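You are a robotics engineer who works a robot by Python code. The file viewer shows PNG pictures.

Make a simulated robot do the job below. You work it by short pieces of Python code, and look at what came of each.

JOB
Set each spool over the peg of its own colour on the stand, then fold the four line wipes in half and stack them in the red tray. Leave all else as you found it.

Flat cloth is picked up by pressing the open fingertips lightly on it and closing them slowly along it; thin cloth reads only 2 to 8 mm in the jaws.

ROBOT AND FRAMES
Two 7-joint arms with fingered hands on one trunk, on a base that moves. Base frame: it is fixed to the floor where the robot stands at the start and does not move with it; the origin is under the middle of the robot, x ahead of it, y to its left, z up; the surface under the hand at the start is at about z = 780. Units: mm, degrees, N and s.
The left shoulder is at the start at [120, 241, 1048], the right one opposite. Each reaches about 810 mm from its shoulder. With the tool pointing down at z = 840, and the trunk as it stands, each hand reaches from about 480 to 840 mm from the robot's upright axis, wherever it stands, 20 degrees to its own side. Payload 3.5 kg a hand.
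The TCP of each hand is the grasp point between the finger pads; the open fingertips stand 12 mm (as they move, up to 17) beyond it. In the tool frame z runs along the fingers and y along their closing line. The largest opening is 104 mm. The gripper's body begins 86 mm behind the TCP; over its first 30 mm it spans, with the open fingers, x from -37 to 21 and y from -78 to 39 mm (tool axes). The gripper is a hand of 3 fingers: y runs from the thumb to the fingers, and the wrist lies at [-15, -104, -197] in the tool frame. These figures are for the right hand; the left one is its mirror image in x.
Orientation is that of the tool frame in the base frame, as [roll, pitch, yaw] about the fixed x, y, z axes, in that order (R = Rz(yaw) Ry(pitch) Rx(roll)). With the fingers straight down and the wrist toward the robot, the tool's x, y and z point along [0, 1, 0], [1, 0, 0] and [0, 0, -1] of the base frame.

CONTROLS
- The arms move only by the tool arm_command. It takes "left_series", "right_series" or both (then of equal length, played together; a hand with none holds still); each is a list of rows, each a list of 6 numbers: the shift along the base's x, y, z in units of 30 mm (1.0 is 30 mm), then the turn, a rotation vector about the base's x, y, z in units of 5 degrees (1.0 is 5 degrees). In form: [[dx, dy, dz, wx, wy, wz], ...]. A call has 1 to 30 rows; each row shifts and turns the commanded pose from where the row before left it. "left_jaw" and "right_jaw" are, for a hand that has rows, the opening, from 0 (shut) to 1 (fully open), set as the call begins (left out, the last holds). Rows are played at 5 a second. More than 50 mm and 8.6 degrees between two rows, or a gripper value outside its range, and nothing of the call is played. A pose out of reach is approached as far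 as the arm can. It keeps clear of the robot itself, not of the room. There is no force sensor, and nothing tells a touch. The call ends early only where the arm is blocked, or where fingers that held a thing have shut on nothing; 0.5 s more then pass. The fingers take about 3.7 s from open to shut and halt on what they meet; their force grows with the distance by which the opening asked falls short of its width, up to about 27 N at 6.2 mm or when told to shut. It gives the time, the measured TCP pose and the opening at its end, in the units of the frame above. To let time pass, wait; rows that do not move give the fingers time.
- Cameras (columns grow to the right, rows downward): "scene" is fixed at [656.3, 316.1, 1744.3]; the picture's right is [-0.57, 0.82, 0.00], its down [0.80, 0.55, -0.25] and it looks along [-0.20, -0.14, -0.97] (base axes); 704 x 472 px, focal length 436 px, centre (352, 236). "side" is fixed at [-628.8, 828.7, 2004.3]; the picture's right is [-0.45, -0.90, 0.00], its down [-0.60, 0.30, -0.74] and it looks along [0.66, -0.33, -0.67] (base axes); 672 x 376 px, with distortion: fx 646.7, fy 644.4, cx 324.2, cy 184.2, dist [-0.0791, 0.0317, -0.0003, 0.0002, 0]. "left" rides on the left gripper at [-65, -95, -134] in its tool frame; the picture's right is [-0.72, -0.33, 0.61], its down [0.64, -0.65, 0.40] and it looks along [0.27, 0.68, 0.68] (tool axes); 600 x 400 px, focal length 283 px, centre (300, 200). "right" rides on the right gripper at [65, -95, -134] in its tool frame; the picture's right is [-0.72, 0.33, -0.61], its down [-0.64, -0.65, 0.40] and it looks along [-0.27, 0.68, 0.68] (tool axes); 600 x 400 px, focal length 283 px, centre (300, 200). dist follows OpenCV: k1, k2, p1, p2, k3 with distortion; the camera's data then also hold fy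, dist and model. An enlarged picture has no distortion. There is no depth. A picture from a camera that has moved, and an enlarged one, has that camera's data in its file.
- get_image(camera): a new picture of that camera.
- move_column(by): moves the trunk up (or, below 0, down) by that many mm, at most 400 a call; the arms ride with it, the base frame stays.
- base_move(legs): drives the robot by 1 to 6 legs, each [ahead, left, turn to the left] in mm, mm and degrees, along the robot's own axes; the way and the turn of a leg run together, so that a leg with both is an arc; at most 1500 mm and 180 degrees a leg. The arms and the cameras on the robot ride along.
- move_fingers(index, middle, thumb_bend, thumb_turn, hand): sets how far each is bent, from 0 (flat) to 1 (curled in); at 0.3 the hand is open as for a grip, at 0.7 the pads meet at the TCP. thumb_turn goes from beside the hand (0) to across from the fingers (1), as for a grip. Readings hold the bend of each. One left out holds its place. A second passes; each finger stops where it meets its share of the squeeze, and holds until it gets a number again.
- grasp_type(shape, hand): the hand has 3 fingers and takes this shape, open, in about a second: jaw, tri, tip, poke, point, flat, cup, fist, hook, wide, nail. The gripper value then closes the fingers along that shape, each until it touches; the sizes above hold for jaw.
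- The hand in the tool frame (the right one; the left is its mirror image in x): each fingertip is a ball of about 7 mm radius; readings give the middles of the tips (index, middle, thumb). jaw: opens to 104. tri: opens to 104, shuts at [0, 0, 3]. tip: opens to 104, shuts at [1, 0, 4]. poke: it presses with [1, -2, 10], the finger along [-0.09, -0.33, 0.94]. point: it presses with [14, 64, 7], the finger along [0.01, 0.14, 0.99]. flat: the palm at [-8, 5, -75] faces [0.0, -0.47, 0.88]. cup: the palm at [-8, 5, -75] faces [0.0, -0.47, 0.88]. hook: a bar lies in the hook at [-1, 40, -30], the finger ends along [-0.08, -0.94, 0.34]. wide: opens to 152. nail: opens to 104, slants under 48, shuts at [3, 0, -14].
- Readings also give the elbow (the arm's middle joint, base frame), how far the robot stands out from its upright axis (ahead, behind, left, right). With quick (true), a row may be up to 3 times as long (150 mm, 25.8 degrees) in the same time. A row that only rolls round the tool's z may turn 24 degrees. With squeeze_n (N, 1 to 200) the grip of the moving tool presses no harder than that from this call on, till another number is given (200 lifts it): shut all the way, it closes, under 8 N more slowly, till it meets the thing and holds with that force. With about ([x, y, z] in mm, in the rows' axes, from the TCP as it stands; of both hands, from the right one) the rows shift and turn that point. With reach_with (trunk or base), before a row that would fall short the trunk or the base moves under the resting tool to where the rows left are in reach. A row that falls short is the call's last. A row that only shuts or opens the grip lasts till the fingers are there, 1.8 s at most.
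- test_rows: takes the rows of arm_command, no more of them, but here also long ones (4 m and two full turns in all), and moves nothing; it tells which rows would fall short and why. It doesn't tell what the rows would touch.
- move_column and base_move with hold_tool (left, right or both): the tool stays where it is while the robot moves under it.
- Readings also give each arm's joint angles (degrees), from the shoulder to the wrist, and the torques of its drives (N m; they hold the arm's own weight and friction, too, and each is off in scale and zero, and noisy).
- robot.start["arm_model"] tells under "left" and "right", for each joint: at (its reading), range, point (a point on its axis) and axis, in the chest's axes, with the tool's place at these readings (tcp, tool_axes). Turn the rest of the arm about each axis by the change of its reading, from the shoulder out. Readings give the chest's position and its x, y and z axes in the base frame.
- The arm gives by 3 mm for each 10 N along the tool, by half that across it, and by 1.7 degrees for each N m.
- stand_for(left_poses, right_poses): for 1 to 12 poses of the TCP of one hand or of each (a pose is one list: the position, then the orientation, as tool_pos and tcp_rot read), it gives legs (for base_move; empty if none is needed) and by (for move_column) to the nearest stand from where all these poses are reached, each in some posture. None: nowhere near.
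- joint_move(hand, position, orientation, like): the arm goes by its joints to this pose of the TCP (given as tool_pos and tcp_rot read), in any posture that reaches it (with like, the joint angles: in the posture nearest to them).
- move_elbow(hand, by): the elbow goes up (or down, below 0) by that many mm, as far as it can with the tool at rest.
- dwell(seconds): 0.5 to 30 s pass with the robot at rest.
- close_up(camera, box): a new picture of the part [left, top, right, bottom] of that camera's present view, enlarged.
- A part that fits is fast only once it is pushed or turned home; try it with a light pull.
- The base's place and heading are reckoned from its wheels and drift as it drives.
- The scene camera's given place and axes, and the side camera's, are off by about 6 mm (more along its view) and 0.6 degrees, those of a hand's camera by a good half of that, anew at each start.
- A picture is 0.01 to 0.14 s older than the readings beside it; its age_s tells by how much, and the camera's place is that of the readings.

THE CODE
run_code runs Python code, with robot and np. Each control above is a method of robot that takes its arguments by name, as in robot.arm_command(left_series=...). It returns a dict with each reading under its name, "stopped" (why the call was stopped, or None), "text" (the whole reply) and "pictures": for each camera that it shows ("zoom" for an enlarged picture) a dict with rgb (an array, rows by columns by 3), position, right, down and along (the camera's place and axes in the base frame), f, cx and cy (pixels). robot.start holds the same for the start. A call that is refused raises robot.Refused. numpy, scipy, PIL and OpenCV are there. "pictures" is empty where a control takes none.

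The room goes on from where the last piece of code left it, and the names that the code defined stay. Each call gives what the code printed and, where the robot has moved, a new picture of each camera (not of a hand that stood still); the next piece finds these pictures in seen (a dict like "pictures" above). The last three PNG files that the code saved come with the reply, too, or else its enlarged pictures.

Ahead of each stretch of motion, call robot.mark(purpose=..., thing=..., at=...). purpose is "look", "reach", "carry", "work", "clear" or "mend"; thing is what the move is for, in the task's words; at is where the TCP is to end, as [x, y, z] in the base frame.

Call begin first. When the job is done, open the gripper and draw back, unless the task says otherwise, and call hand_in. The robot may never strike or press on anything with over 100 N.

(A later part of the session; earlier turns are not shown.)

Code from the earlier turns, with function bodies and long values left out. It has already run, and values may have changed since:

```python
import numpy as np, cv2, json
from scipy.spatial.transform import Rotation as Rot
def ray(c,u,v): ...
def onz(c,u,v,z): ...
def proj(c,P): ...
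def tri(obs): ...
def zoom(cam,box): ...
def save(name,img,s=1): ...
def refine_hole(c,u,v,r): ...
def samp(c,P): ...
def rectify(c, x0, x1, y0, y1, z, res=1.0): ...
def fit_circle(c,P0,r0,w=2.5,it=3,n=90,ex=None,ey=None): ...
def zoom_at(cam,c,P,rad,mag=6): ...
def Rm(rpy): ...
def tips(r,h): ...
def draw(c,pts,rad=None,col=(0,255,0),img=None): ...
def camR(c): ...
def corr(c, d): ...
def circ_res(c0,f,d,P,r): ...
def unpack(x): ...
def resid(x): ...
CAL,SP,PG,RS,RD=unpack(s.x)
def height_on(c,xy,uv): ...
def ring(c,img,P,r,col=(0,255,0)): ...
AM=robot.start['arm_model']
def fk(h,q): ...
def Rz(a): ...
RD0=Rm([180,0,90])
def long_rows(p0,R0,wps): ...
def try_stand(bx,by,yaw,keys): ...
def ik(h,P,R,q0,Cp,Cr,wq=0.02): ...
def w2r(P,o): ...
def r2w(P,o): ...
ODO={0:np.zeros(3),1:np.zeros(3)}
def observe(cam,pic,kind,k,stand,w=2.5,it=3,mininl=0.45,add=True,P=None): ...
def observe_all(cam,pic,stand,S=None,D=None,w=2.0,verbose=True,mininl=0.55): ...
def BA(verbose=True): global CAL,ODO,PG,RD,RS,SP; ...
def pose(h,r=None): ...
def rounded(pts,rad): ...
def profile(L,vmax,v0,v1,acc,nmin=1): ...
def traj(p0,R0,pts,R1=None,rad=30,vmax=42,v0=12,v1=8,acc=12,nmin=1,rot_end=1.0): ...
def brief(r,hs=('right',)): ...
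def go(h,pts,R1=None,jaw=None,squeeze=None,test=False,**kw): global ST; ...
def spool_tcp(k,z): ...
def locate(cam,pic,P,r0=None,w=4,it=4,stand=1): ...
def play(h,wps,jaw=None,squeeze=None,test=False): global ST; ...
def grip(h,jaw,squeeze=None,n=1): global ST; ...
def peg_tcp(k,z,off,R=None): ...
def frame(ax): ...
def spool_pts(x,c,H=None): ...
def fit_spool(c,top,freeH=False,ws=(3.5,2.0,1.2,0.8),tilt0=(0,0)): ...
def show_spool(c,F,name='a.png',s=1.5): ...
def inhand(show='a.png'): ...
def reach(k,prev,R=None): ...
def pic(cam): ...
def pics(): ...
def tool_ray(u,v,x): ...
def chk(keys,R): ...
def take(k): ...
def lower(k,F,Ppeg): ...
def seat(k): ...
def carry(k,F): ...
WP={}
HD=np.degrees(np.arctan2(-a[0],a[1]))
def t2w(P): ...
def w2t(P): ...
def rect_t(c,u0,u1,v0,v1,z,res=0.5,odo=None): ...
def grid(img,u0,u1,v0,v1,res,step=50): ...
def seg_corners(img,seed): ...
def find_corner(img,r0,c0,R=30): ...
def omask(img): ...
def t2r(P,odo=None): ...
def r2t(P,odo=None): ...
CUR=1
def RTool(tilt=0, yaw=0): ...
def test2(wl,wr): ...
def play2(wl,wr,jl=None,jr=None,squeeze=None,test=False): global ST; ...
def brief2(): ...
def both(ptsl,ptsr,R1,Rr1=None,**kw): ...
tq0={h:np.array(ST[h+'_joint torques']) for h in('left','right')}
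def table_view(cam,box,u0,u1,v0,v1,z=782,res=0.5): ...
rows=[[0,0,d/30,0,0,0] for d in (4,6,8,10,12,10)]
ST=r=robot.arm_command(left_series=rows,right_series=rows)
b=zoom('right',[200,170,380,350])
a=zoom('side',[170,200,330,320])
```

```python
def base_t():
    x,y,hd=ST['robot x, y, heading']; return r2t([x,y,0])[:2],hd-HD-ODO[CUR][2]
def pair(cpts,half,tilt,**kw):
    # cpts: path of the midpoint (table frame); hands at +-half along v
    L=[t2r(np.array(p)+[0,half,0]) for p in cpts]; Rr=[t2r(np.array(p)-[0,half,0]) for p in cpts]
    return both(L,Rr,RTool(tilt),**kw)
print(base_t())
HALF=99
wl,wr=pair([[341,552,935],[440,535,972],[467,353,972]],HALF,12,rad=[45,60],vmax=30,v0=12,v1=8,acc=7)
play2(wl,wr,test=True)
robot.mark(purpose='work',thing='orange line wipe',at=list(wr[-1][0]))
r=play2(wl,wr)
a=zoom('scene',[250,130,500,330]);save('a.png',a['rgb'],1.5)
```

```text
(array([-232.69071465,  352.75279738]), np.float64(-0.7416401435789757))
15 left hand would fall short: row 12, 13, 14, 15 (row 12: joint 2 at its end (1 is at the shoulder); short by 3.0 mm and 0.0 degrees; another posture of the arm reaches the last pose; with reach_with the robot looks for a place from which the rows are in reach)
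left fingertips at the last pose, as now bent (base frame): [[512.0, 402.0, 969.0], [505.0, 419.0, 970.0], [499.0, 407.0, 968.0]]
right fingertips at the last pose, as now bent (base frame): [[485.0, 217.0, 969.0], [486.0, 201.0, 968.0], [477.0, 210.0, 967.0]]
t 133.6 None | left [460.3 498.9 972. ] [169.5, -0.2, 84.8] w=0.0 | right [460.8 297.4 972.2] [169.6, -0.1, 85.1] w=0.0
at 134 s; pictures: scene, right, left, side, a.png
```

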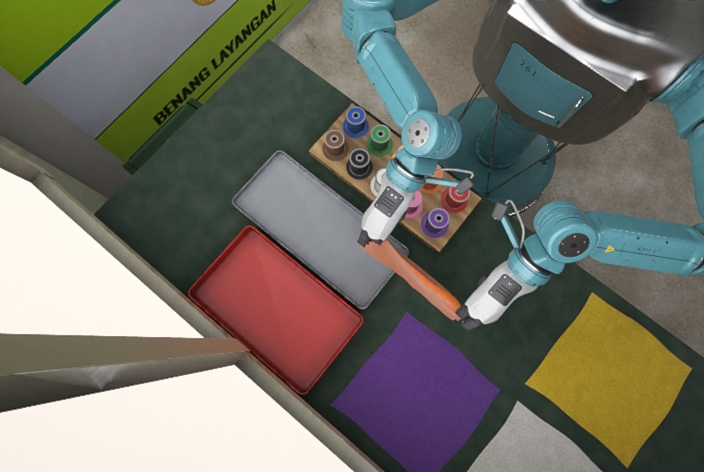

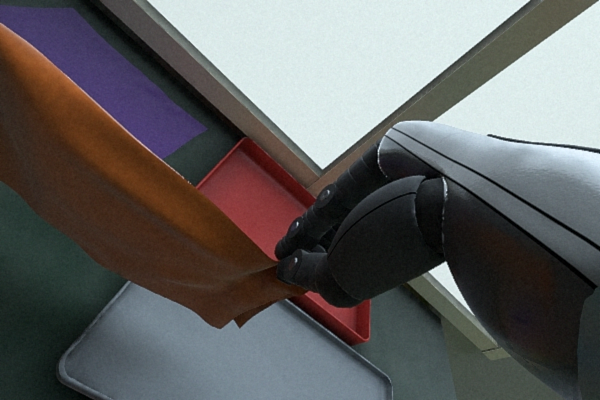

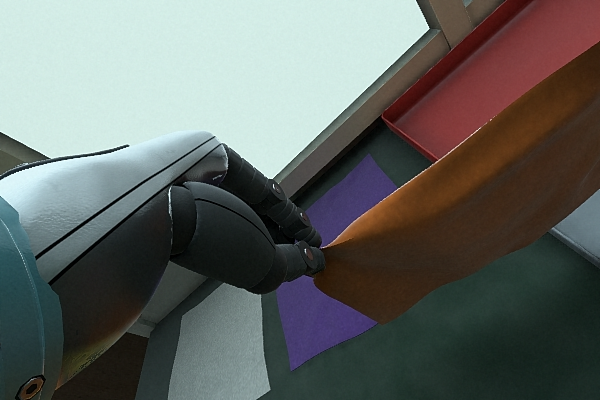

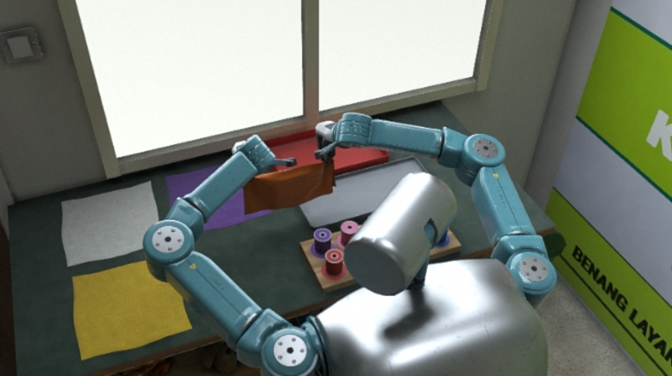

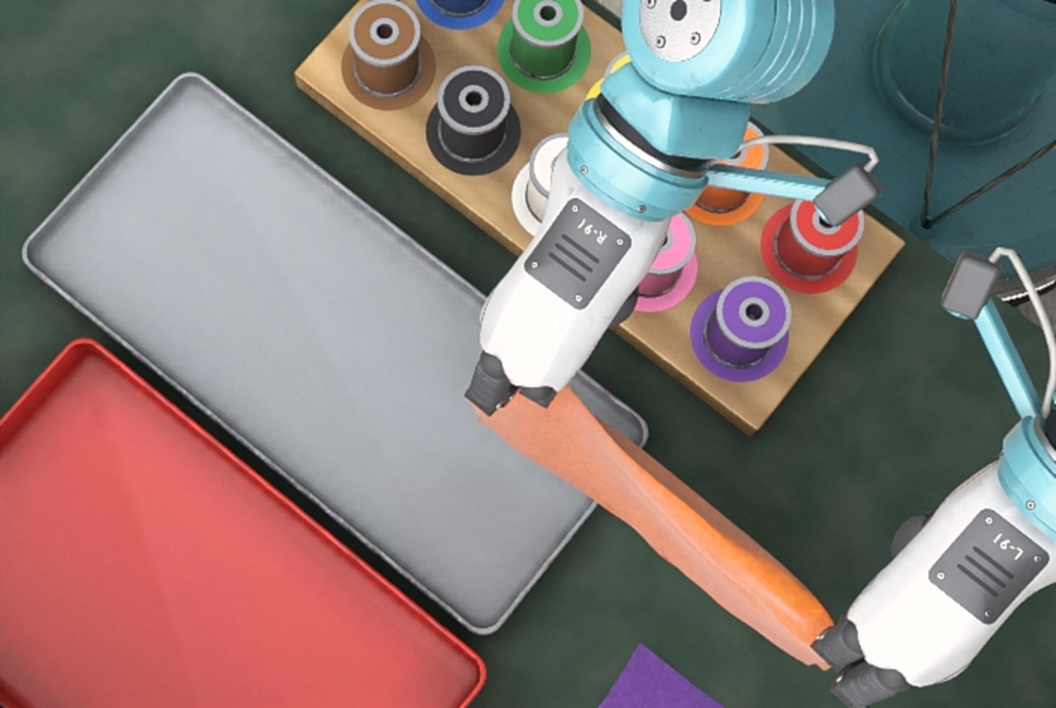

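```python
print(ST['text'])
a=zoom('side',[225,140,365,225]);save('a.png',a['rgb'],1.5)
Cp0=np.array(robot.start['chest position'])-[-0.9,-3.6,0];Cr0=np.array(robot.start['chest axes']).T
def Rrel(tilt=0,yaw=0): return Rz(yaw)@Rot.from_euler('y',-tilt,degrees=True).as_matrix()@RD0
def selfmotion(h,P,R,q0,steps=14,dirn=1):
    q,e=ik(h,np.array(P,float),R,np.array(q0,float),Cp0,Cr0); out=[]
    for i in range(steps):
        el=Cp0+Cr0@fk(h,q)[2][3]; out.append((q.round(0).tolist(),round(e,1),el.round(0).tolist()))
        J=[]
        p0,R0,_=fk(h,q)
        for j in range(7):
            d=np.zeros(7);d[j]=0.01;p1,R1,_=fk(h,q+d);J.append(np.r_[p1-p0,Rot.from_matrix(R1@R0.T).as_rotvec()*300])
        n=np.linalg.svd(np.array(J).T)[2][-1]
        if i==0: n*=np.sign((Cr0@(fk(h,q+n)[2][3]-fk(h,q)[2][3]))[2])*dirn
        else: n*=np.sign(n@nprev)
        nprev=n; q,e=ik(h,np.array(P,float),R,q+n*18,Cp0,Cr0)
    return out
ql=ST['left_joint angles']
for o in selfmotion('left',[693,146,972],Rrel(10.5),ql,dirn=-1): print(o)
```

```text
time: 133.6
left_tool_pos: [502.3, 456.3, 972.0]
left_tcp_rot: [169.5, -0.2, 84.8]
left_width: 0.0
left_shape: jaw
left_bend: [0.7, 0.73, 0.7, 1.0]
left_fingertips: [[-6.0, 5.9, 4.3], [9.6, -0.9, 1.0], [-1.9, -7.6, 1.8]]
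left_joint angles: [-59.1, 146.6, 88.1, 90.5, 60.8, -71.5, 62.8]
left_joint torques: [13.27, 0.32, 5.9, -0.53, -0.34, 0.38, -0.06]
left_elbow: [216.0, 717.0, 1112.0]
left hand out of reach, approached as far as the arm can: row 12 (row 12: joint 2 at its end (1 is at the shoulder); short by 3.0 mm and 0.0 degrees)
right_tool_pos: [485.0, 255.5, 972.2]
right_tcp_rot: [169.6, -0.1, 85.1]
right_width: 0.0
right_shape: jaw
right_bend: [0.72, 0.72, 0.65, 1.0]
right_fingertips: [[5.8, -5.0, 1.0], [-9.8, -1.7, 3.1], [-2.4, -12.1, 1.9]]
right_joint angles: [117.2, 17.4, -86.5, 80.9, -123.5, 76.8, -114.3]
right_joint torques: [20.9, 0.81, 5.93, -1.52, -0.48, -0.14, 0.04]
right_elbow: [179.0, 31.0, 1103.0]
left joints allow a turn about the tool's z of: [60.0, 0.0]
right joints allow a turn about the tool's z of: [70.0, -40.0]
trunk travel left (down, up): [-148.0, 606.0]
robot x, y, heading: [-200.9, 371.8, -5.8]
stands out: [730.0, 240.0, 450.0, 370.0]
chest position: [-99.4, 364.0, 1051.9]
chest axes: [[0.9545, -0.0947, -0.2828], [0.0988, 0.9951, 0.0], [0.2814, -0.028, 0.9592]]
([-61.0, 147.0, 90.0, 91.0, 60.0, -72.0, 63.0], np.float64(3.4), [383.0, 384.0, 1108.0])
([-61.0, 147.0, 90.0, 91.0, 60.0, -72.0, 63.0], np.float64(3.4), [383.0, 384.0, 1107.0])
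([-61.0, 147.0, 90.0, 91.0, 60.0, -72.0, 63.0], np.float64(3.4), [383.0, 384.0, 1107.0])
([-61.0, 147.0, 90.0, 91.0, 60.0, -72.0, 63.0], np.float64(3.4), [383.0, 384.0, 1107.0])
([-61.0, 147.0, 90.0, 91.0, 60.0, -72.0, 63.0], np.float64(3.4), [383.0, 384.0, 1107.0])
([-61.0, 147.0, 90.0, 91.0, 60.0, -72.0, 63.0], np.float64(3.4), [383.0, 384.0, 1107.0])
([-61.0, 147.0, 90.0, 91.0, 60.0, -72.0, 63.0], np.float64(3.4), [383.0, 384.0, 1107.0])
([-61.0, 147.0, 90.0, 91.0, 60.0, -72.0, 63.0], np.float64(3.4), [383.0, 384.0, 1107.0])
([-61.0, 147.0, 90.0, 91.0, 60.0, -72.0, 63.0], np.float64(3.4), [383.0, 384.0, 1107.0])
([-61.0, 147.0, 90.0, 91.0, 60.0, -72.0, 63.0], np.float64(3.4), [383.0, 384.0, 1107.0])
([-61.0, 147.0, 90.0, 91.0, 60.0, -72.0, 63.0], np.float64(3.4), [383.0, 384.0, 1107.0])
([-61.0, 147.0, 90.0, 91.0, 60.0, -72.0, 63.0], np.float64(3.4), [383.0, 384.0, 1107.0])
([-61.0, 147.0, 90.0, 91.0, 60.0, -72.0, 63.0], np.float64(3.4), [383.0, 384.0, 1107.0])
([-61.0, 147.0, 90.0, 91.0, 60.0, -72.0, 63.0], np.float64(3.4), [383.0, 384.0, 1107.0])
at 135 s; pictures: a.png
```

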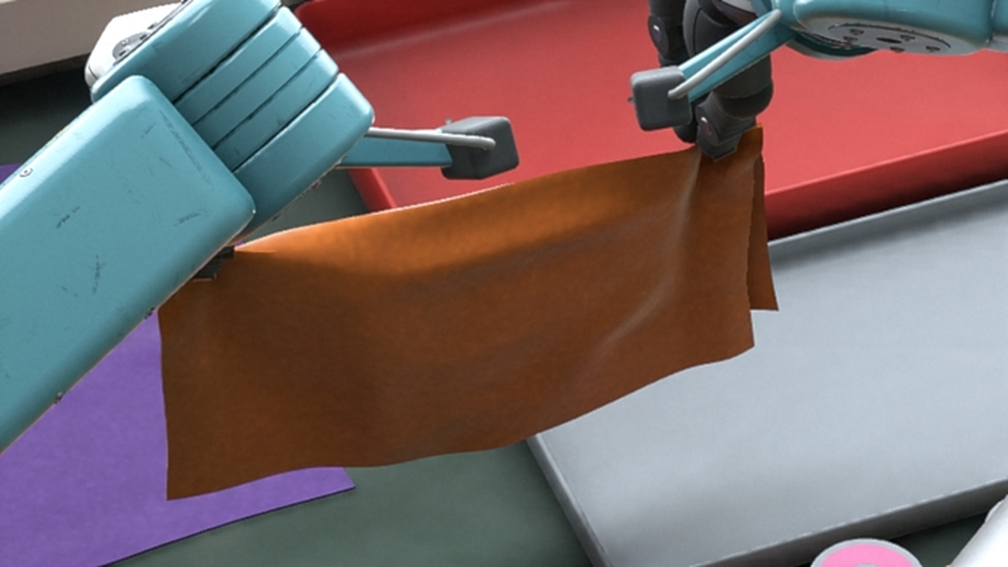

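```python
csd=corr(a,CAL['side']); cR=corr(seen['right'],CAL['right']); cL=corr(seen['left'],CAL['left'])
def hand2w(c):
    o=dict(c); od=ODO[CUR]; o['position']=r2w(c['position'],od)
    for k in('right','down','along'): o[k]=np.array(c[k])@Rz(od[2])
    return o
for nm,obs in dict(near_right=[(csd,754/1.5,347/1.5),(hand2w(cR),221,328)],far_right=[(csd,777/1.5,310/1.5),(hand2w(cR),240,328)],near_left=[(csd,168/1.5,498/1.5),(hand2w(cL),382,324)]).items():
    p,e=tri(obs); print(nm,w2t(p).round(1),np.round(e,1))
TV=207
def laypath(zf=0):
    return [([757,TV,965+zf],30),([757,TV,905+zf],33),([735,TV,888+zf],32),([690,TV,845+zf],27),([655,TV,812+zf],22),([638,TV,803+zf],20)]
def evalstand(bu,bv,hd,ql,qr,half=100,path=None,verbose=False):
    worst=0; mg=[]
    for h,q,sg in(('left',np.array(ql,float),1),('right',np.array(qr,float),-1)):
        lo,hi=np.array(AM[h]['range']).T; m=99
        for P,tl in (path or laypath()):
            Pr=Rz(-hd)@(np.array(P,float)+[0,sg*half,0]-[bu,bv,0])
            q,e=ik(h,Pr,Rrel(tl,-hd),q,Cp0,Cr0); worst=max(worst,e); m=min(m,np.minimum(q-lo,hi-q).min())
            if verbose: print(h,Pr.round(0),tl,q.round(0),round(e,1))
        mg.append(round(m,1))
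    return round(worst,1),mg
qr=ST['right_joint angles']
for bu in(-20,-40,-60):
    for bv in(60,20,-20):
        for hd in(0,-8):
            print(bu,bv,hd,evalstand(bu,bv,hd,ql,qr))
```

```text
near_right [463.3 272.6 840.7] [0.3 0.3]
far_right [464.4 262.5 856.5] [0.3 0.3]
near_left [461.3 518.  846.6] [0.4 0.4]
-20 60 0 (np.float64(0.0), [np.float64(0.0), np.float64(6.4)])
-20 60 -8 (np.float64(1.3), [np.float64(0.0), np.float64(0.0)])
-20 20 0 (np.float64(0.0), [np.float64(0.0), np.float64(9.2)])
-20 20 -8 (np.float64(24.2), [np.float64(0.0), np.float64(0.0)])
-20 -20 0 (np.float64(6.3), [np.float64(0.0), np.float64(0.0)])
-20 -20 -8 (np.float64(49.2), [np.float64(0.0), np.float64(0.0)])
-40 60 0 (np.float64(0.0), [np.float64(0.0), np.float64(7.9)])
-40 60 -8 (np.float64(15.0), [np.float64(0.0), np.float64(0.0)])
-40 20 0 (np.float64(0.0), [np.float64(0.0), np.float64(3.5)])
-40 20 -8 (np.float64(37.0), [np.float64(0.0), np.float64(0.0)])
-40 -20 0 (np.float64(18.7), [np.float64(0.0), np.float64(0.0)])
-40 -20 -8 (np.float64(61.0), [np.float64(0.0), np.float64(0.0)])
-60 60 0 (np.float64(0.0), [np.float64(0.0), np.float64(9.7)])
-60 60 -8 (np.float64(29.5), [np.float64(0.0), np.float64(0.0)])
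-60 20 0 (np.float64(10.9), [np.float64(0.0), np.float64(0.0)])
-60 20 -8 (np.float64(50.5), [np.float64(0.0), np.float64(0.0)])
-60 -20 0 (np.float64(31.9), [np.float64(0.0), np.float64(0.0)])
-60 -20 -8 (np.float64(73.6), [np.float64(0.0), np.float64(0.0)])
at 135 s; pictures: none, as the robot has not moved
```

```python
p,R_=pose('right'); c=zoom('right',[260,170,460,320]); cz=corr(c,CAL['right']); save('a.png',c['rgb'],1.6)
def tool_pt(c,u,v,x,p=p,R_=R_):
    o,d=ray(c,u,v); o=(o-p)@R_; d=d@R_; t=(x-o[0])/d[0]; return (o+d*t).round(1),t
cc=corr(seen['right'],CAL['right'])
for nm,uv,x,rp in [('cap',(291,264),7,0),('mid ball',(348.5,274.5),-1,33),('base',(385,240),-1,55)]:
    q,t=tool_pt(cc,*uv,x); print(nm,q,round(rp*t/283,1))
def laypath(zf=0):
    return [([752,TV,965],26),([755,TV,918+zf],30),([735,TV,897+zf],28),([690,TV,852+zf],20),([652,TV,814+zf],10),([630,TV,801+zf],6)]
for b in [(-50,50,0),(-50,20,0),(-30,40,0),(-50,50,4)]:
    print(b,evalstand(*b,ql,qr,verbose=(b==(-50,50,0))))
def emulate(bu,bv,path,half=100,pre=()):
    bx,by,hd=ST['robot x, y, heading']; W={'left':[], 'right':[]}
    for P,tl in list(pre)+list(path):
        for h,sg in(('left',1),('right',-1)):
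            W[h].append((Rz(hd)@(np.array(P,float)+[0,sg*half,0]-[bu,bv,0])+[bx,by,0],Rz(hd)@Rrel(tl)))
    print((bu,bv),robot.test_rows(left_series=long_rows(*pose('left'),W['left']),right_series=long_rows(*pose('right'),W['right']))['text'].split('\nleft finger')[0])
for b in [(-50,50),(-50,20),(-30,40),(-30,10)]: emulate(*b,laypath())
```

```text
cap [  7.  -18.8 -13.8] 0.0
mid ball [ -1.  -29.8 -50.6] 14.2
base [ -1.  -17.6 -67.1] 23.2
left [802. 257. 965.] 26 [-66. 142.  86.  72.  50. -44.  53.] 0.0
left [805. 257. 918.] 30 [-66. 142.  75.  75.  36. -37.  73.] 0.0
left [785. 257. 897.] 28 [-66. 140.  73.  80.  34. -39.  76.] 0.0
left [740. 257. 852.] 20 [-66. 136.  70.  88.  39. -43.  75.] 0.0
left [702. 257. 814.] 10 [-66. 135.  67.  91.  50. -45.  69.] 0.0
left [680. 257. 801.] 6 [-65. 134.  66.  94.  53. -47.  68.] 0.0
right [802.  57. 965.] 26 [ 113.  -14.  -93.   30. -135.   53. -118.] 0.0
right [805.  57. 918.] 30 [ 108.  -12.  -98.   37. -146.   51. -105.] 0.0
right [785.  57. 897.] 28 [ 107.   -8.  -99.   47. -147.   55. -100.] 0.0
right [740.  57. 852.] 20 [ 105.   -4.  -99.   59. -143.   62.  -99.] 0.0
right [702.  57. 814.] 10 [ 103.   -3.  -98.   62. -135.   66. -102.] 0.0
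right [680.  57. 801.] 6 [ 103.   -1.  -97.   65. -133.   69. -102.] 0.0
(-50, 50, 0) (np.float64(0.0), [np.float64(0.0), np.float64(8.5)])
(-50, 20, 0) (np.float64(7.0), [np.float64(0.0), np.float64(0.0)])
(-30, 40, 0) (np.float64(0.0), [np.float64(0.0), np.float64(12.0)])
(-50, 50, 4) (np.float64(14.6), [np.float64(0.0), np.float64(14.3)])
(-50, 50) every row is in reach
(-50, 20) right hand would fall short: row 1 (row 1: joint 2 at its end (1 is at the shoulder); short by 11.0 mm and 1.0 degrees; another posture of the arm reaches the last pose; with reach_with the robot looks for a place from which the rows are in reach)
(-30, 40) every row is in reach
(-30, 10) every row is in reach
at 135 s; pictures: scene, side, a.png
```

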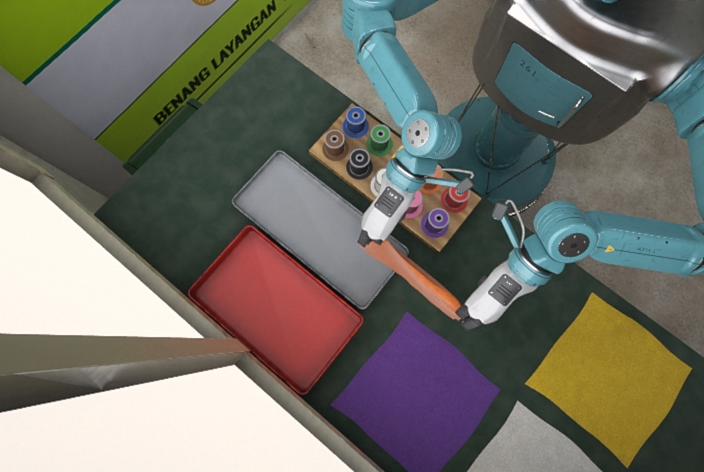

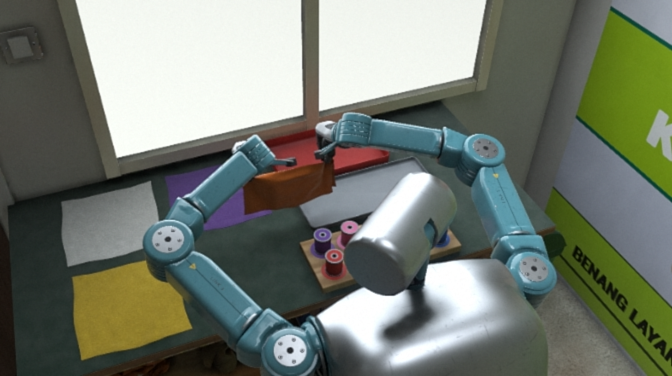

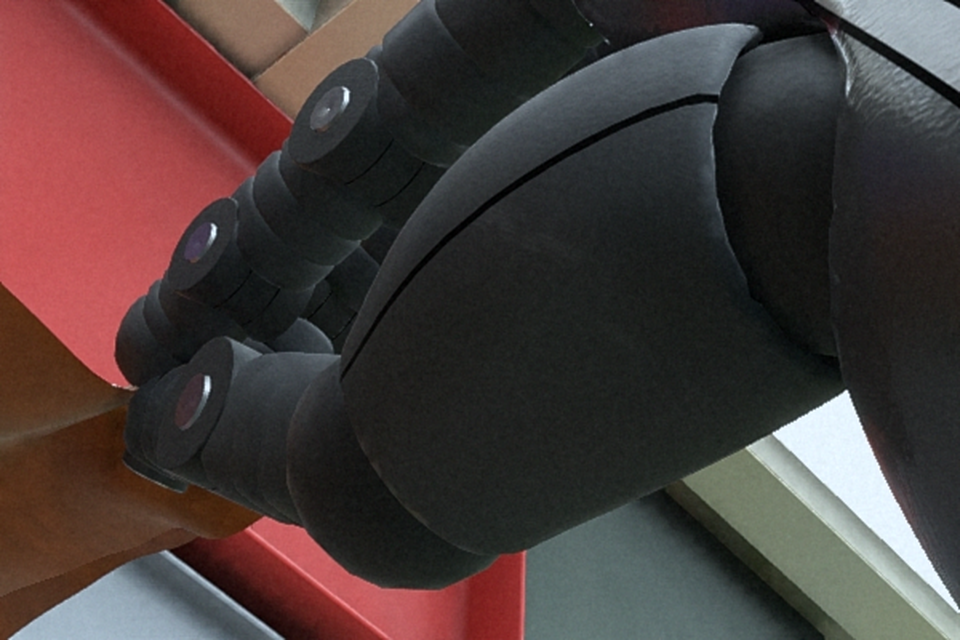

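```python
def drive(bu,bv,hd=0,**kw):
    global ST
    b,h=base_t(); d=Rz(-(h+hd)/2)@np.array([bu-b[0],bv-b[1],0])
    ST=robot.base_move(legs=[[float(d[0]),float(d[1]),float(hd-h)]],**kw); brief2(); print('base',base_t()); return ST
robot.mark(purpose='carry',thing='orange line wipe',at=list(t2r([630,TV-100,801])))
r=drive(-38,40)
```

```text
t 137.1 None | left [655.7 190.7 971.3] [169.5, -0.2, 85.2] w=0.0 | right [657.5 -10.6 971.1] [169.7, -0.2, 85.6] w=0.0
base (array([-36.75397093,  43.42390695]), np.float64(-0.2416401435789757))
at 137 s; pictures: scene, right, left, side
```

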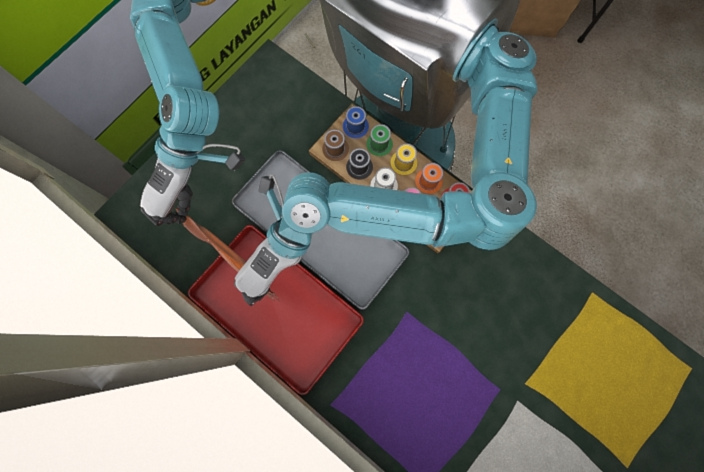

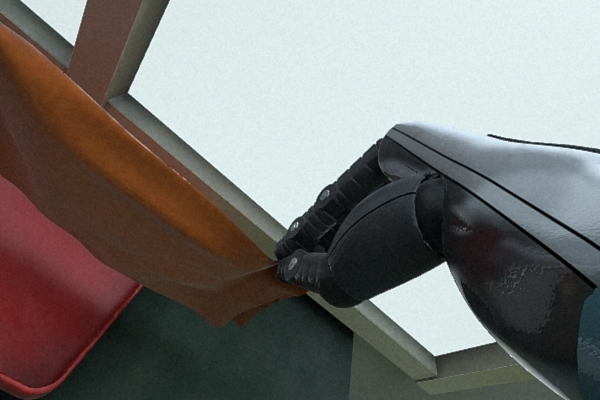

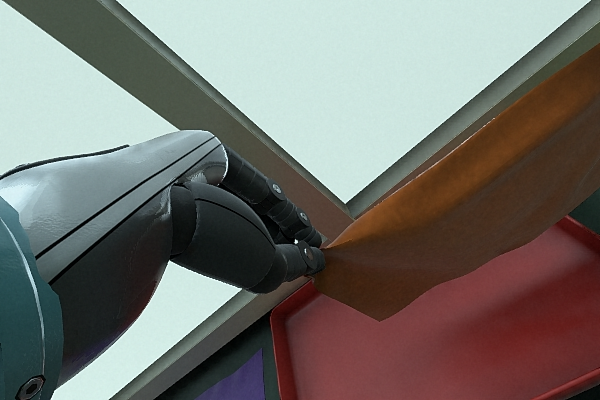

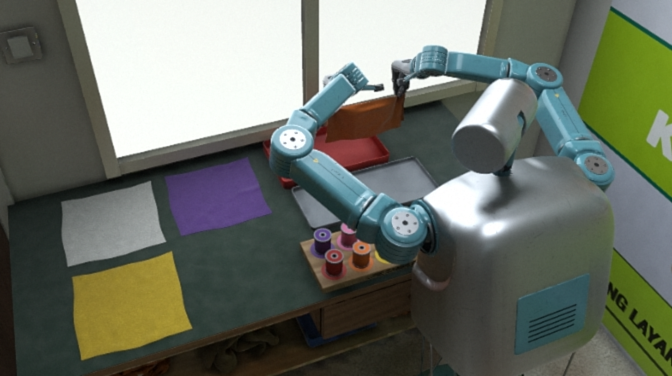

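```python
def rrect(u0,u1,v0,v1,z,r=14,n=8):
    P=[]
    for (cu,cv,a0) in((u1-r,v1-r,0),(u0+r,v1-r,90),(u0+r,v0+r,180),(u1-r,v0+r,270)):
        for a in np.radians(np.linspace(a0,a0+90,n)): P.append([cu+r*np.cos(a),cv+r*np.sin(a),z])
    P=np.array(P+[P[0]]); return np.vstack([np.linspace(P[i],P[i+1],6) for i in range(len(P)-1)])
def poly(c,img,P,col=(0,255,0)):
    ok=(P-c['position'])@c['along']>30; uv=proj(c,P)
    for i in range(len(P)-1):
        if ok[i] and ok[i+1] and np.abs(uv[i:i+2]).max()<5000: cv2.line(img,tuple(np.round((uv[i]-.5)*16).astype(int).tolist()),tuple(np.round((uv[i+1]-.5)*16).astype(int).tolist()),col,1,cv2.LINE_AA,4)
RIM=rrect(576.5,773.5,43.5,370.5,815)
A=grid(rect_t(corr(WP['sc_tray'],CAL['scene']),540,820,0,400,815,0.5),540,820,0,400,0.5)
cl=corr(zoom('left',[250,190,600,400]),CAL['left']);cr=corr(zoom('right',[0,170,300,400]),CAL['right'])
B=grid(rect_t(cl,540,820,0,400,815,0.5,ODO[CUR]),540,820,0,400,0.5);C=grid(rect_t(cr,540,820,0,400,815,0.5,ODO[CUR]),540,820,0,400,0.5)
D=grid(rect_t(corr(zoom('scene',[180,215,372,402]),CAL['scene']),540,820,0,400,815,0.5),540,820,0,400,0.5)
for im in(A,B,C,D): cv2.polylines(im,[np.stack([(400-RIM[:,1])*2,(820-RIM[:,0])*2],1).astype(np.int32)],True,(0,255,0),1)
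save('a.png',np.vstack([np.hstack([A,D]),np.hstack([B,C])]))
```

```text
at 139 s; pictures: a.png
```

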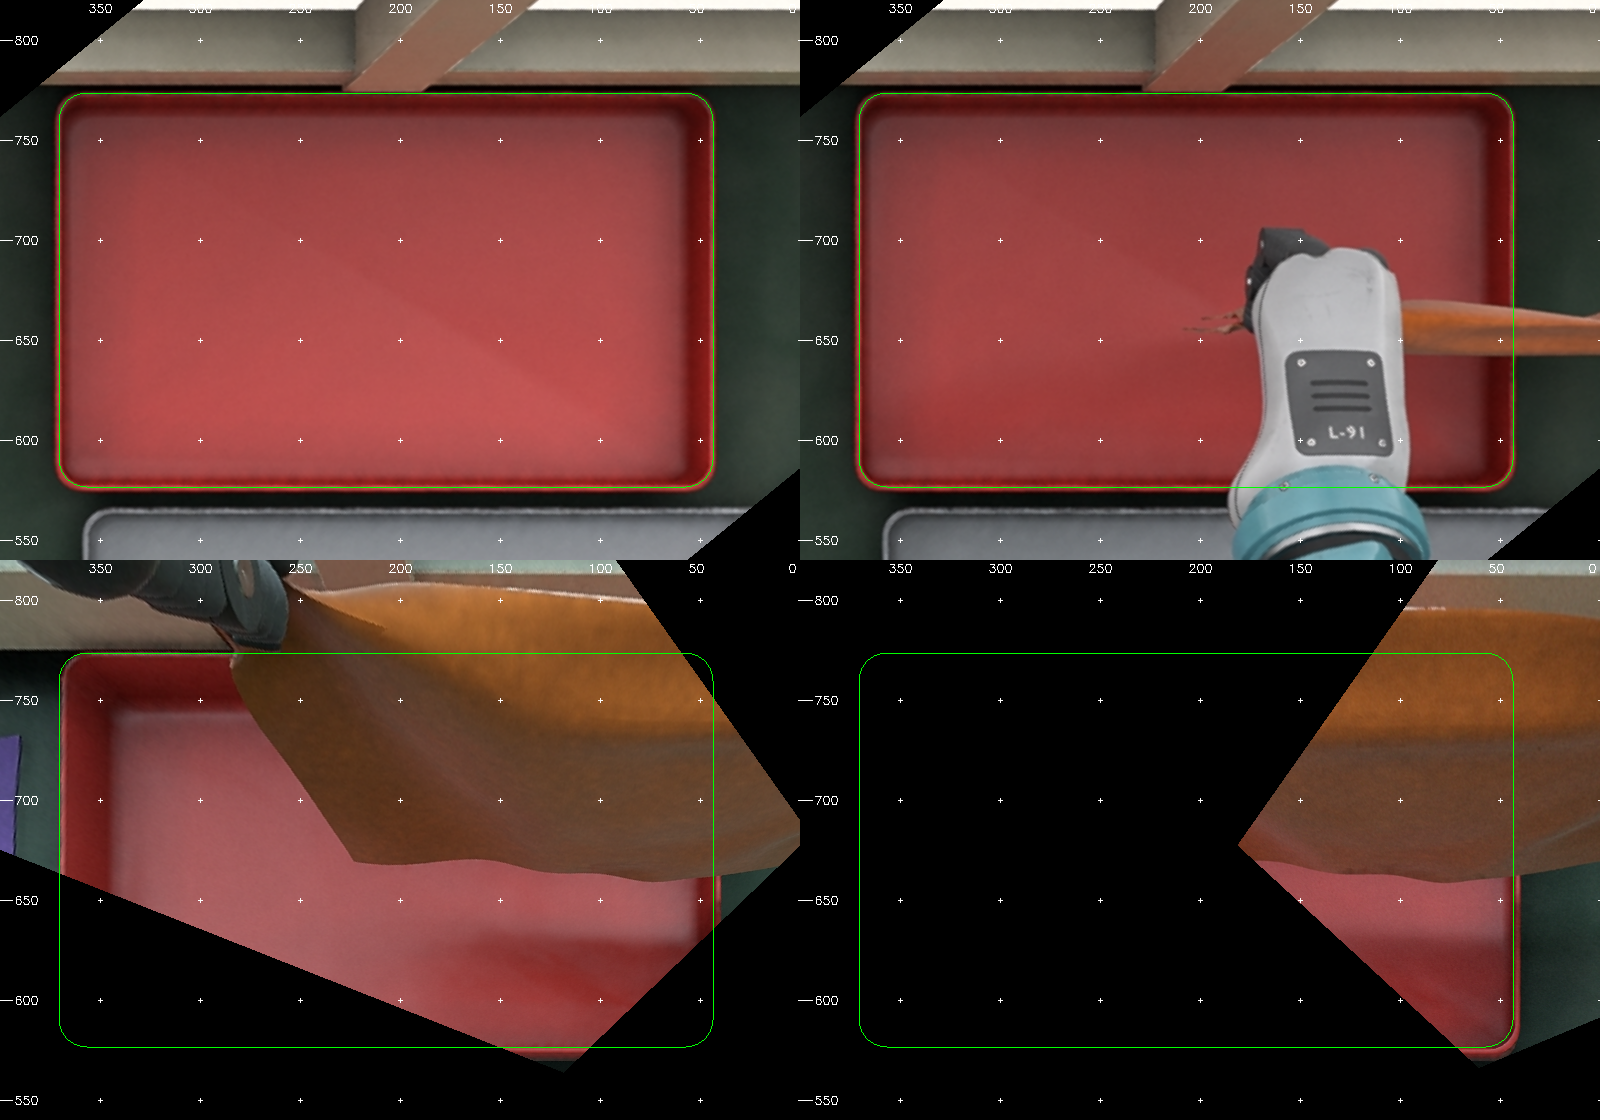

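```python
ODO[2]=ODO[1]+[-1.5,-2,0];CUR=2
TV=210;HALF=100
def pairpath(path,half=None,rad=30,vmax=30,v0=10,v1=8,acc=7,nmin=1):
    # path: list of (midpoint in table frame, tilt); both hands move alike
    half=HALF if half is None else half
    (pl,Rl),(pr,Rr)=pose('left'),pose('right'); l,r_=r2t(pl),r2t(pr); m=(l+r_)/2
    def tilt_of(R): z=R[:,2]@Rz(HD+ODO[CUR][2]); return np.degrees(np.arctan2(z[0],-z[2]))
    t0=(tilt_of(Rl)+tilt_of(Rr))/2
    pts=[m]+[np.array(p,float) for p,_ in path]; tl=[t0]+[t for _,t in path]
    sk=np.r_[0,np.cumsum(np.linalg.norm(np.diff(pts,axis=0),axis=1))];sk/=sk[-1]
    C=rounded(pts,rad); s=np.r_[0,np.cumsum(np.linalg.norm(np.diff(C,axis=0),axis=1))]
    u=profile(s[-1],vmax,v0,v1,acc,nmin); P=np.stack([np.interp(u*s[-1],s,C[:,k]) for k in range(3)],1); T=np.interp(u,sk,tl)
    d0=(l-r_)/2; d1=np.array([0,half,0.]); wl=[];wr=[]
    for p,t,a in zip(P,T,u):
        a=min(1,a*1.5); d=d0*(1-a)+d1*a
        wl.append((t2r(p+d),RTool(t)));wr.append((t2r(p-d),RTool(t)))
    return wl,wr
def reachable(wl,wr):
    t=robot.test_rows(left_series=long_rows(*pose('left'),wl),right_series=long_rows(*pose('right'),wr))['text']
    ok=t.startswith('every row'); print(len(wl),'rows:',t.split('\nleft finger')[0]); return ok
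wl,wr=pairpath([([745,TV,965],26),([753,TV,921],29),([718,TV,890],25)],rad=[35,14],vmax=28,v1=9,acc=6)
if reachable(wl,wr):
    r=play2(wl,wr)
    a=zoom('side',[255,90,415,200]);b=zoom('scene',[180,215,372,402]);save('a.png',a['rgb'],1.5);save('b.png',b['rgb'],1.3)
```

```text
11 rows: every row is in reach
t 141.8 None | left [716.8 310.9 889.9] [155.0, 0.0, 85.0] w=0.0 | right [717.1 111.  890.1] [154.9, 0.3, 84.9] w=0.0
at 142 s; pictures: scene, right, left, side, a.png, b.png
```

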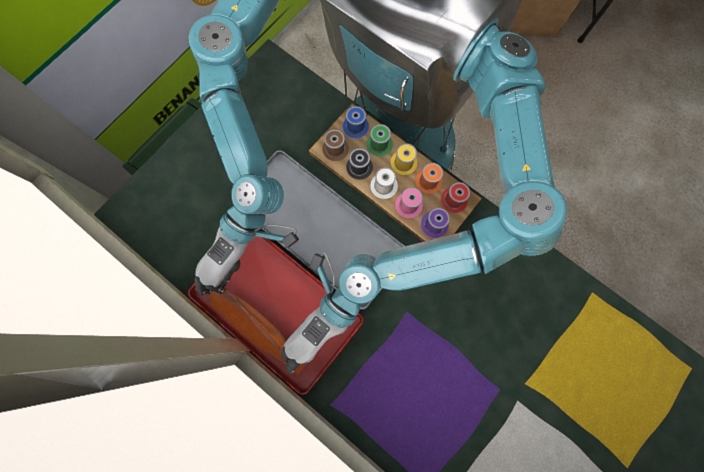

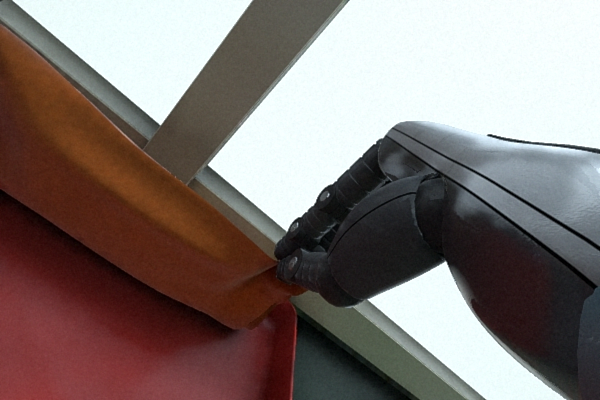

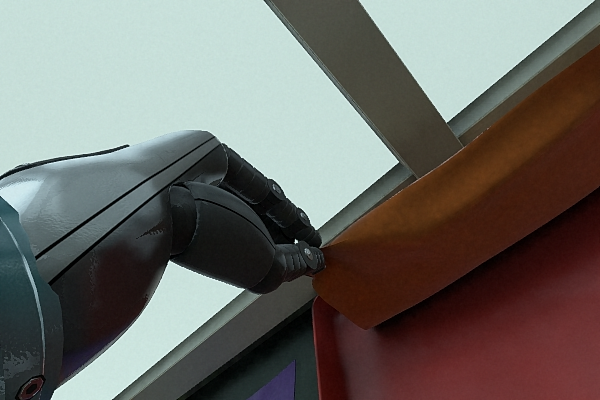

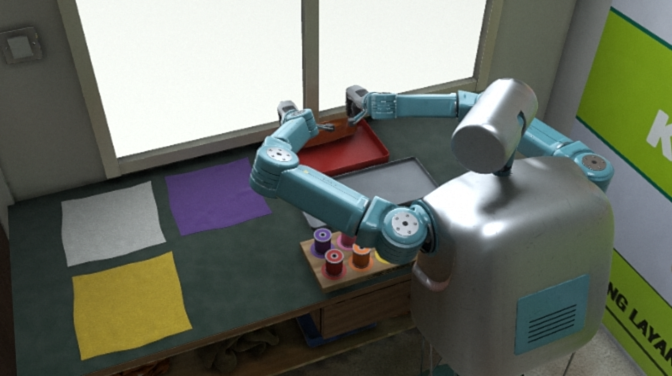

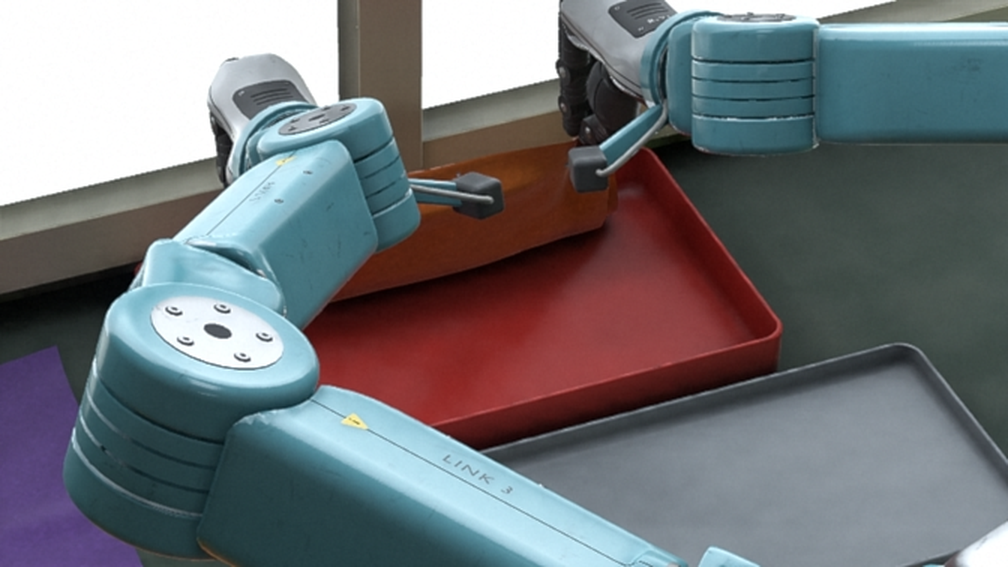

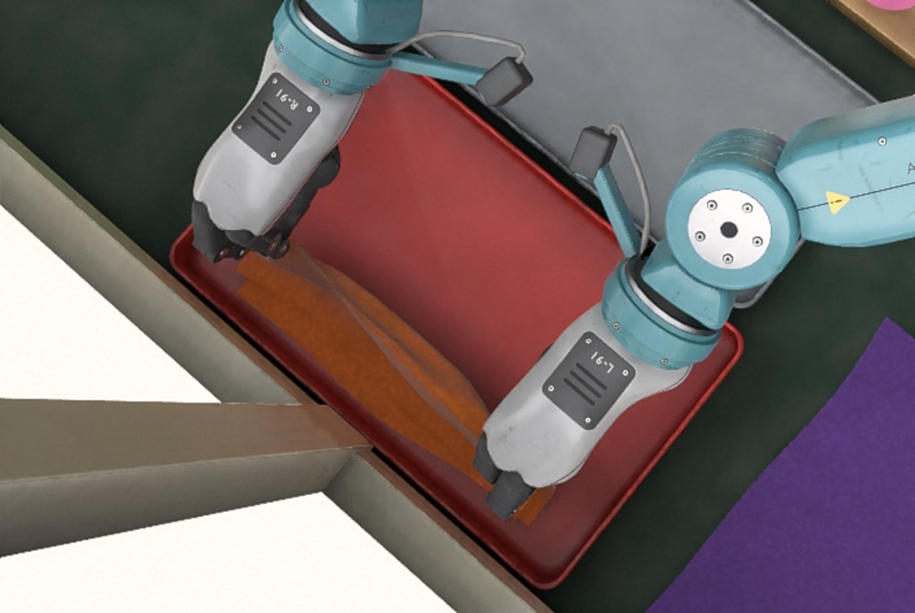

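```python
wl,wr=pairpath([([680,TV,851],19),([645,TV,815],11),([624,TV,800],7)],rad=20,vmax=24,v0=12,v1=7,acc=6)
if reachable(wl,wr):
    r=play2(wl,wr)
    a=zoom('side',[255,100,415,200]);save('a.png',a['rgb'],1.5)
    save('b.png',table_view('scene',[180,215,372,402],540,820,0,400,786))
```

```text
8 rows: every row is in reach
t 143.9 None | left [625.2 310.1 800.9] [173.1, -0.1, 85.0] w=0.0 | right [624.3 109.7 800.5] [173.2, -0.4, 84.9] w=0.0
at 144 s; pictures: scene, right, left, side, a.png, b.png
```

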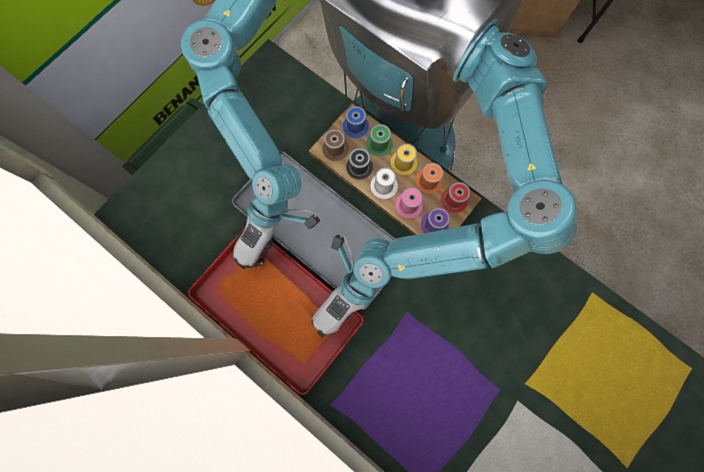

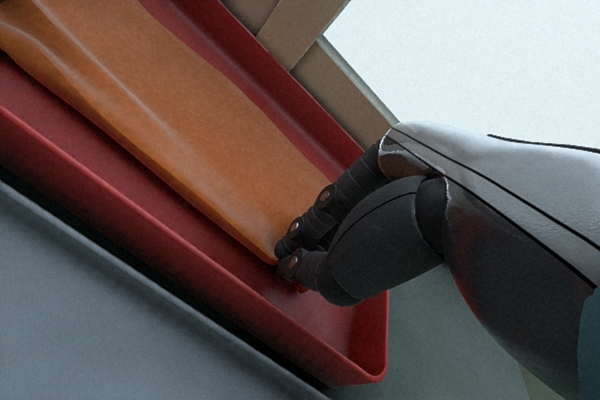

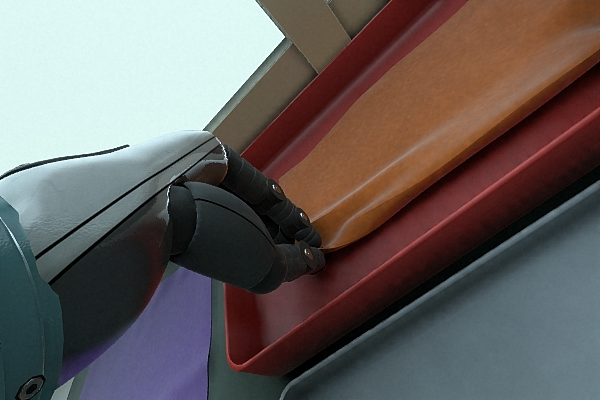

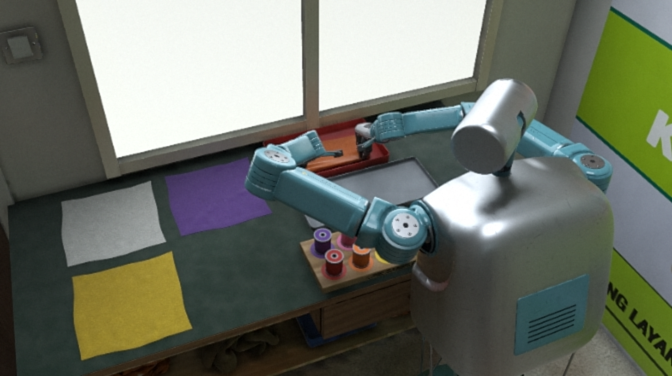

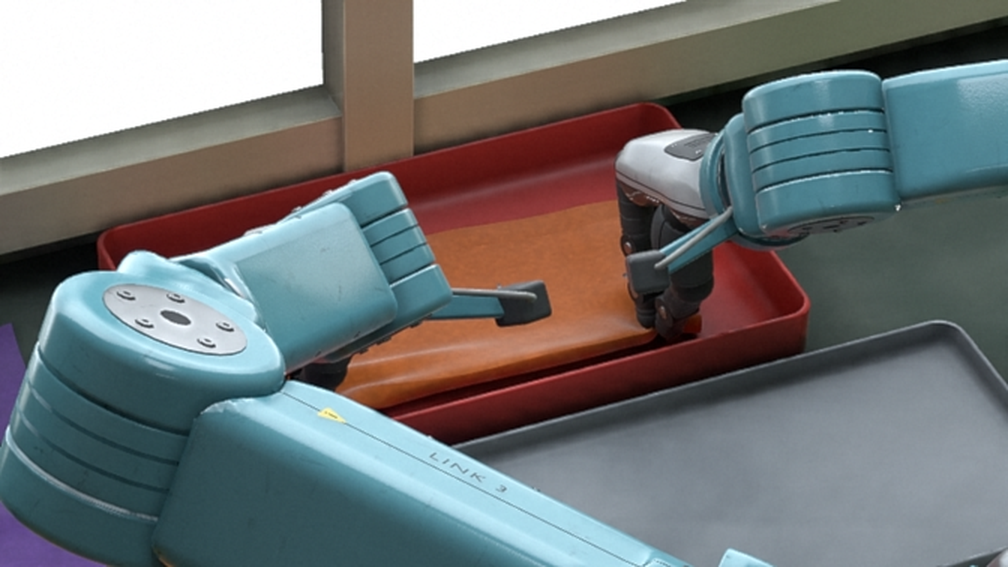

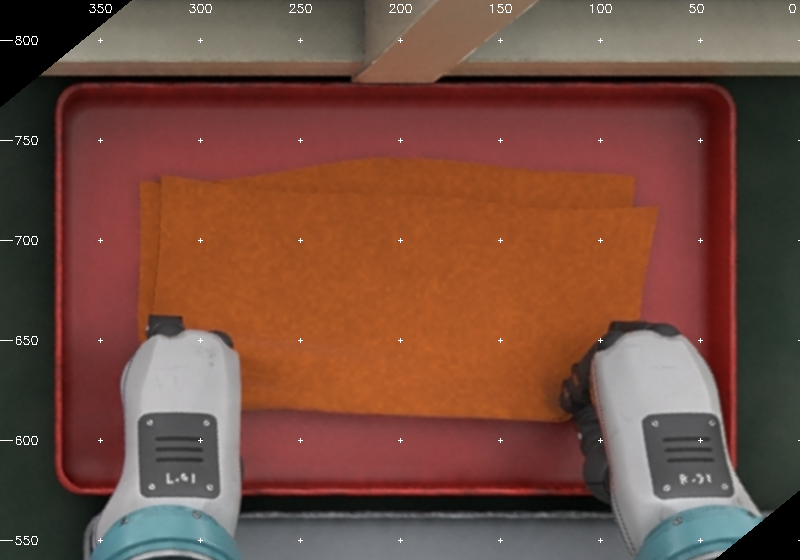

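```python
def release(name,zup=880,jaw=24):
    global ST
    l=r2t(pose('left')[0]);r_=r2t(pose('right')[0]);m=(l+r_)/2
    robot.mark(purpose='clear',thing=name+' line wipe',at=list(t2r([r_[0],r_[1],zup])))
    ST=robot.arm_command(left_series=[[0]*6]*4,right_series=[[0]*6]*4,left_jaw=jaw/104,right_jaw=jaw/104); brief2()
release('orange')
a=zoom('left',[220,170,400,350]);b=zoom('right',[200,170,380,350]);save('a.png',np.hstack([a['rgb'],b['rgb']]))
```

```text
t 145.4 None | left [625.2 310.3 800.7] [173.1, -0.1, 85.0] w=26.9 | right [624.6 109.9 800.8] [173.2, -0.4, 84.9] w=24.7
at 145 s; pictures: scene, right, left, side, a.png
```

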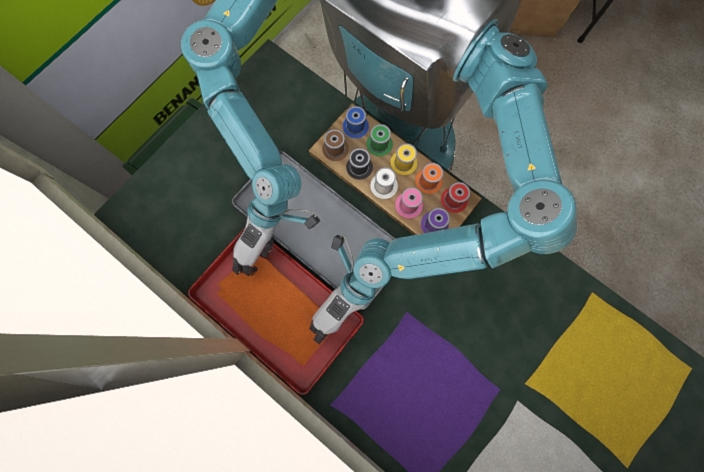

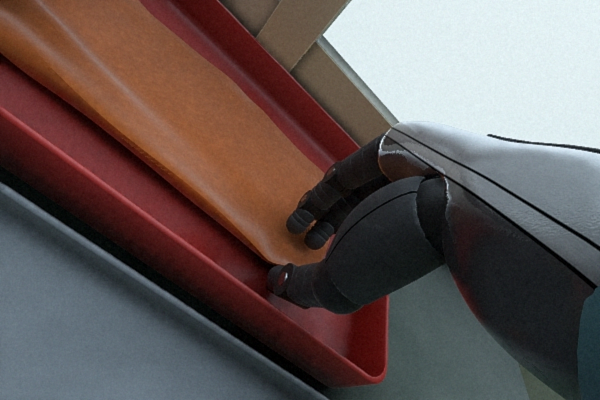

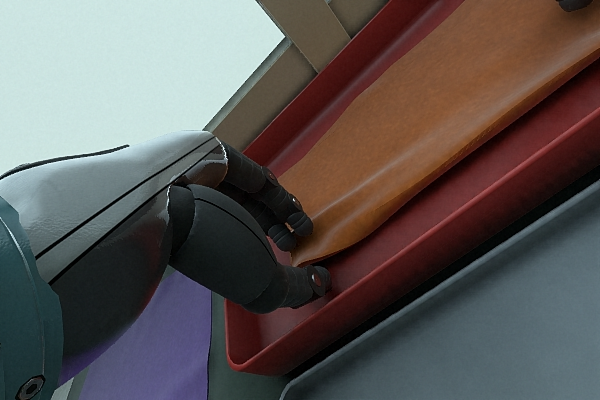

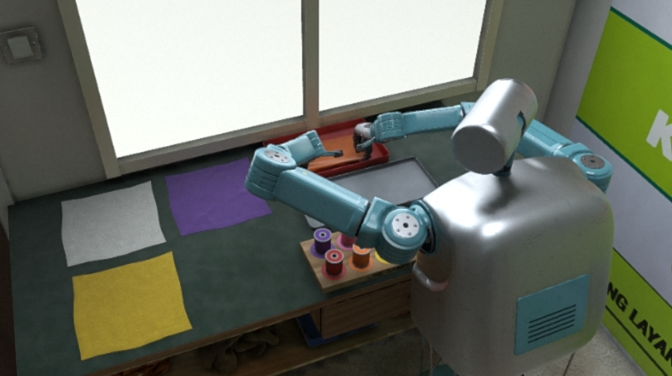

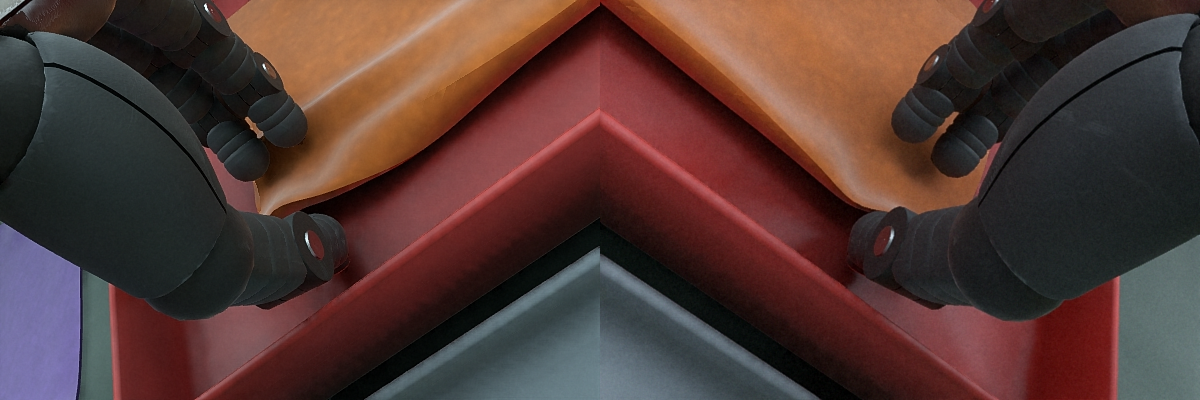

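```python
wl,wr=pairpath([([624,TV,825],5),([628,TV,858],1)],rad=10,vmax=20,v0=9,v1=10,acc=6)
assert reachable(wl,wr)
play2(wl,wr,jl=38/104,jr=38/104)
robot.mark(purpose='reach',thing='purple line wipe',at=list(t2r([627,454,791])))
b,h=base_t()
r=drive(b[0],b[1]+344)
save('a.png',table_view('scene',[180,215,372,402],540,820,0,400,786))
```

```text
5 rows: every row is in reach
t 146.9 None | left [627.1 309.9 857.9] [178.6, 0.2, 85.1] w=39.1 | right [628.  110.2 858.1] [178.8, 0.4, 84.9] w=37.9
t 149.3 None | left [626.3 648.8 857.6] [178.6, 0.2, 84.9] w=39.1 | right [626.3 449.5 857.7] [178.8, 0.4, 84.8] w=37.9
base (array([-41.28450838, 384.95457062]), np.float64(-0.641640143578976))
at 149 s; pictures: scene, right, left, side, a.png
```

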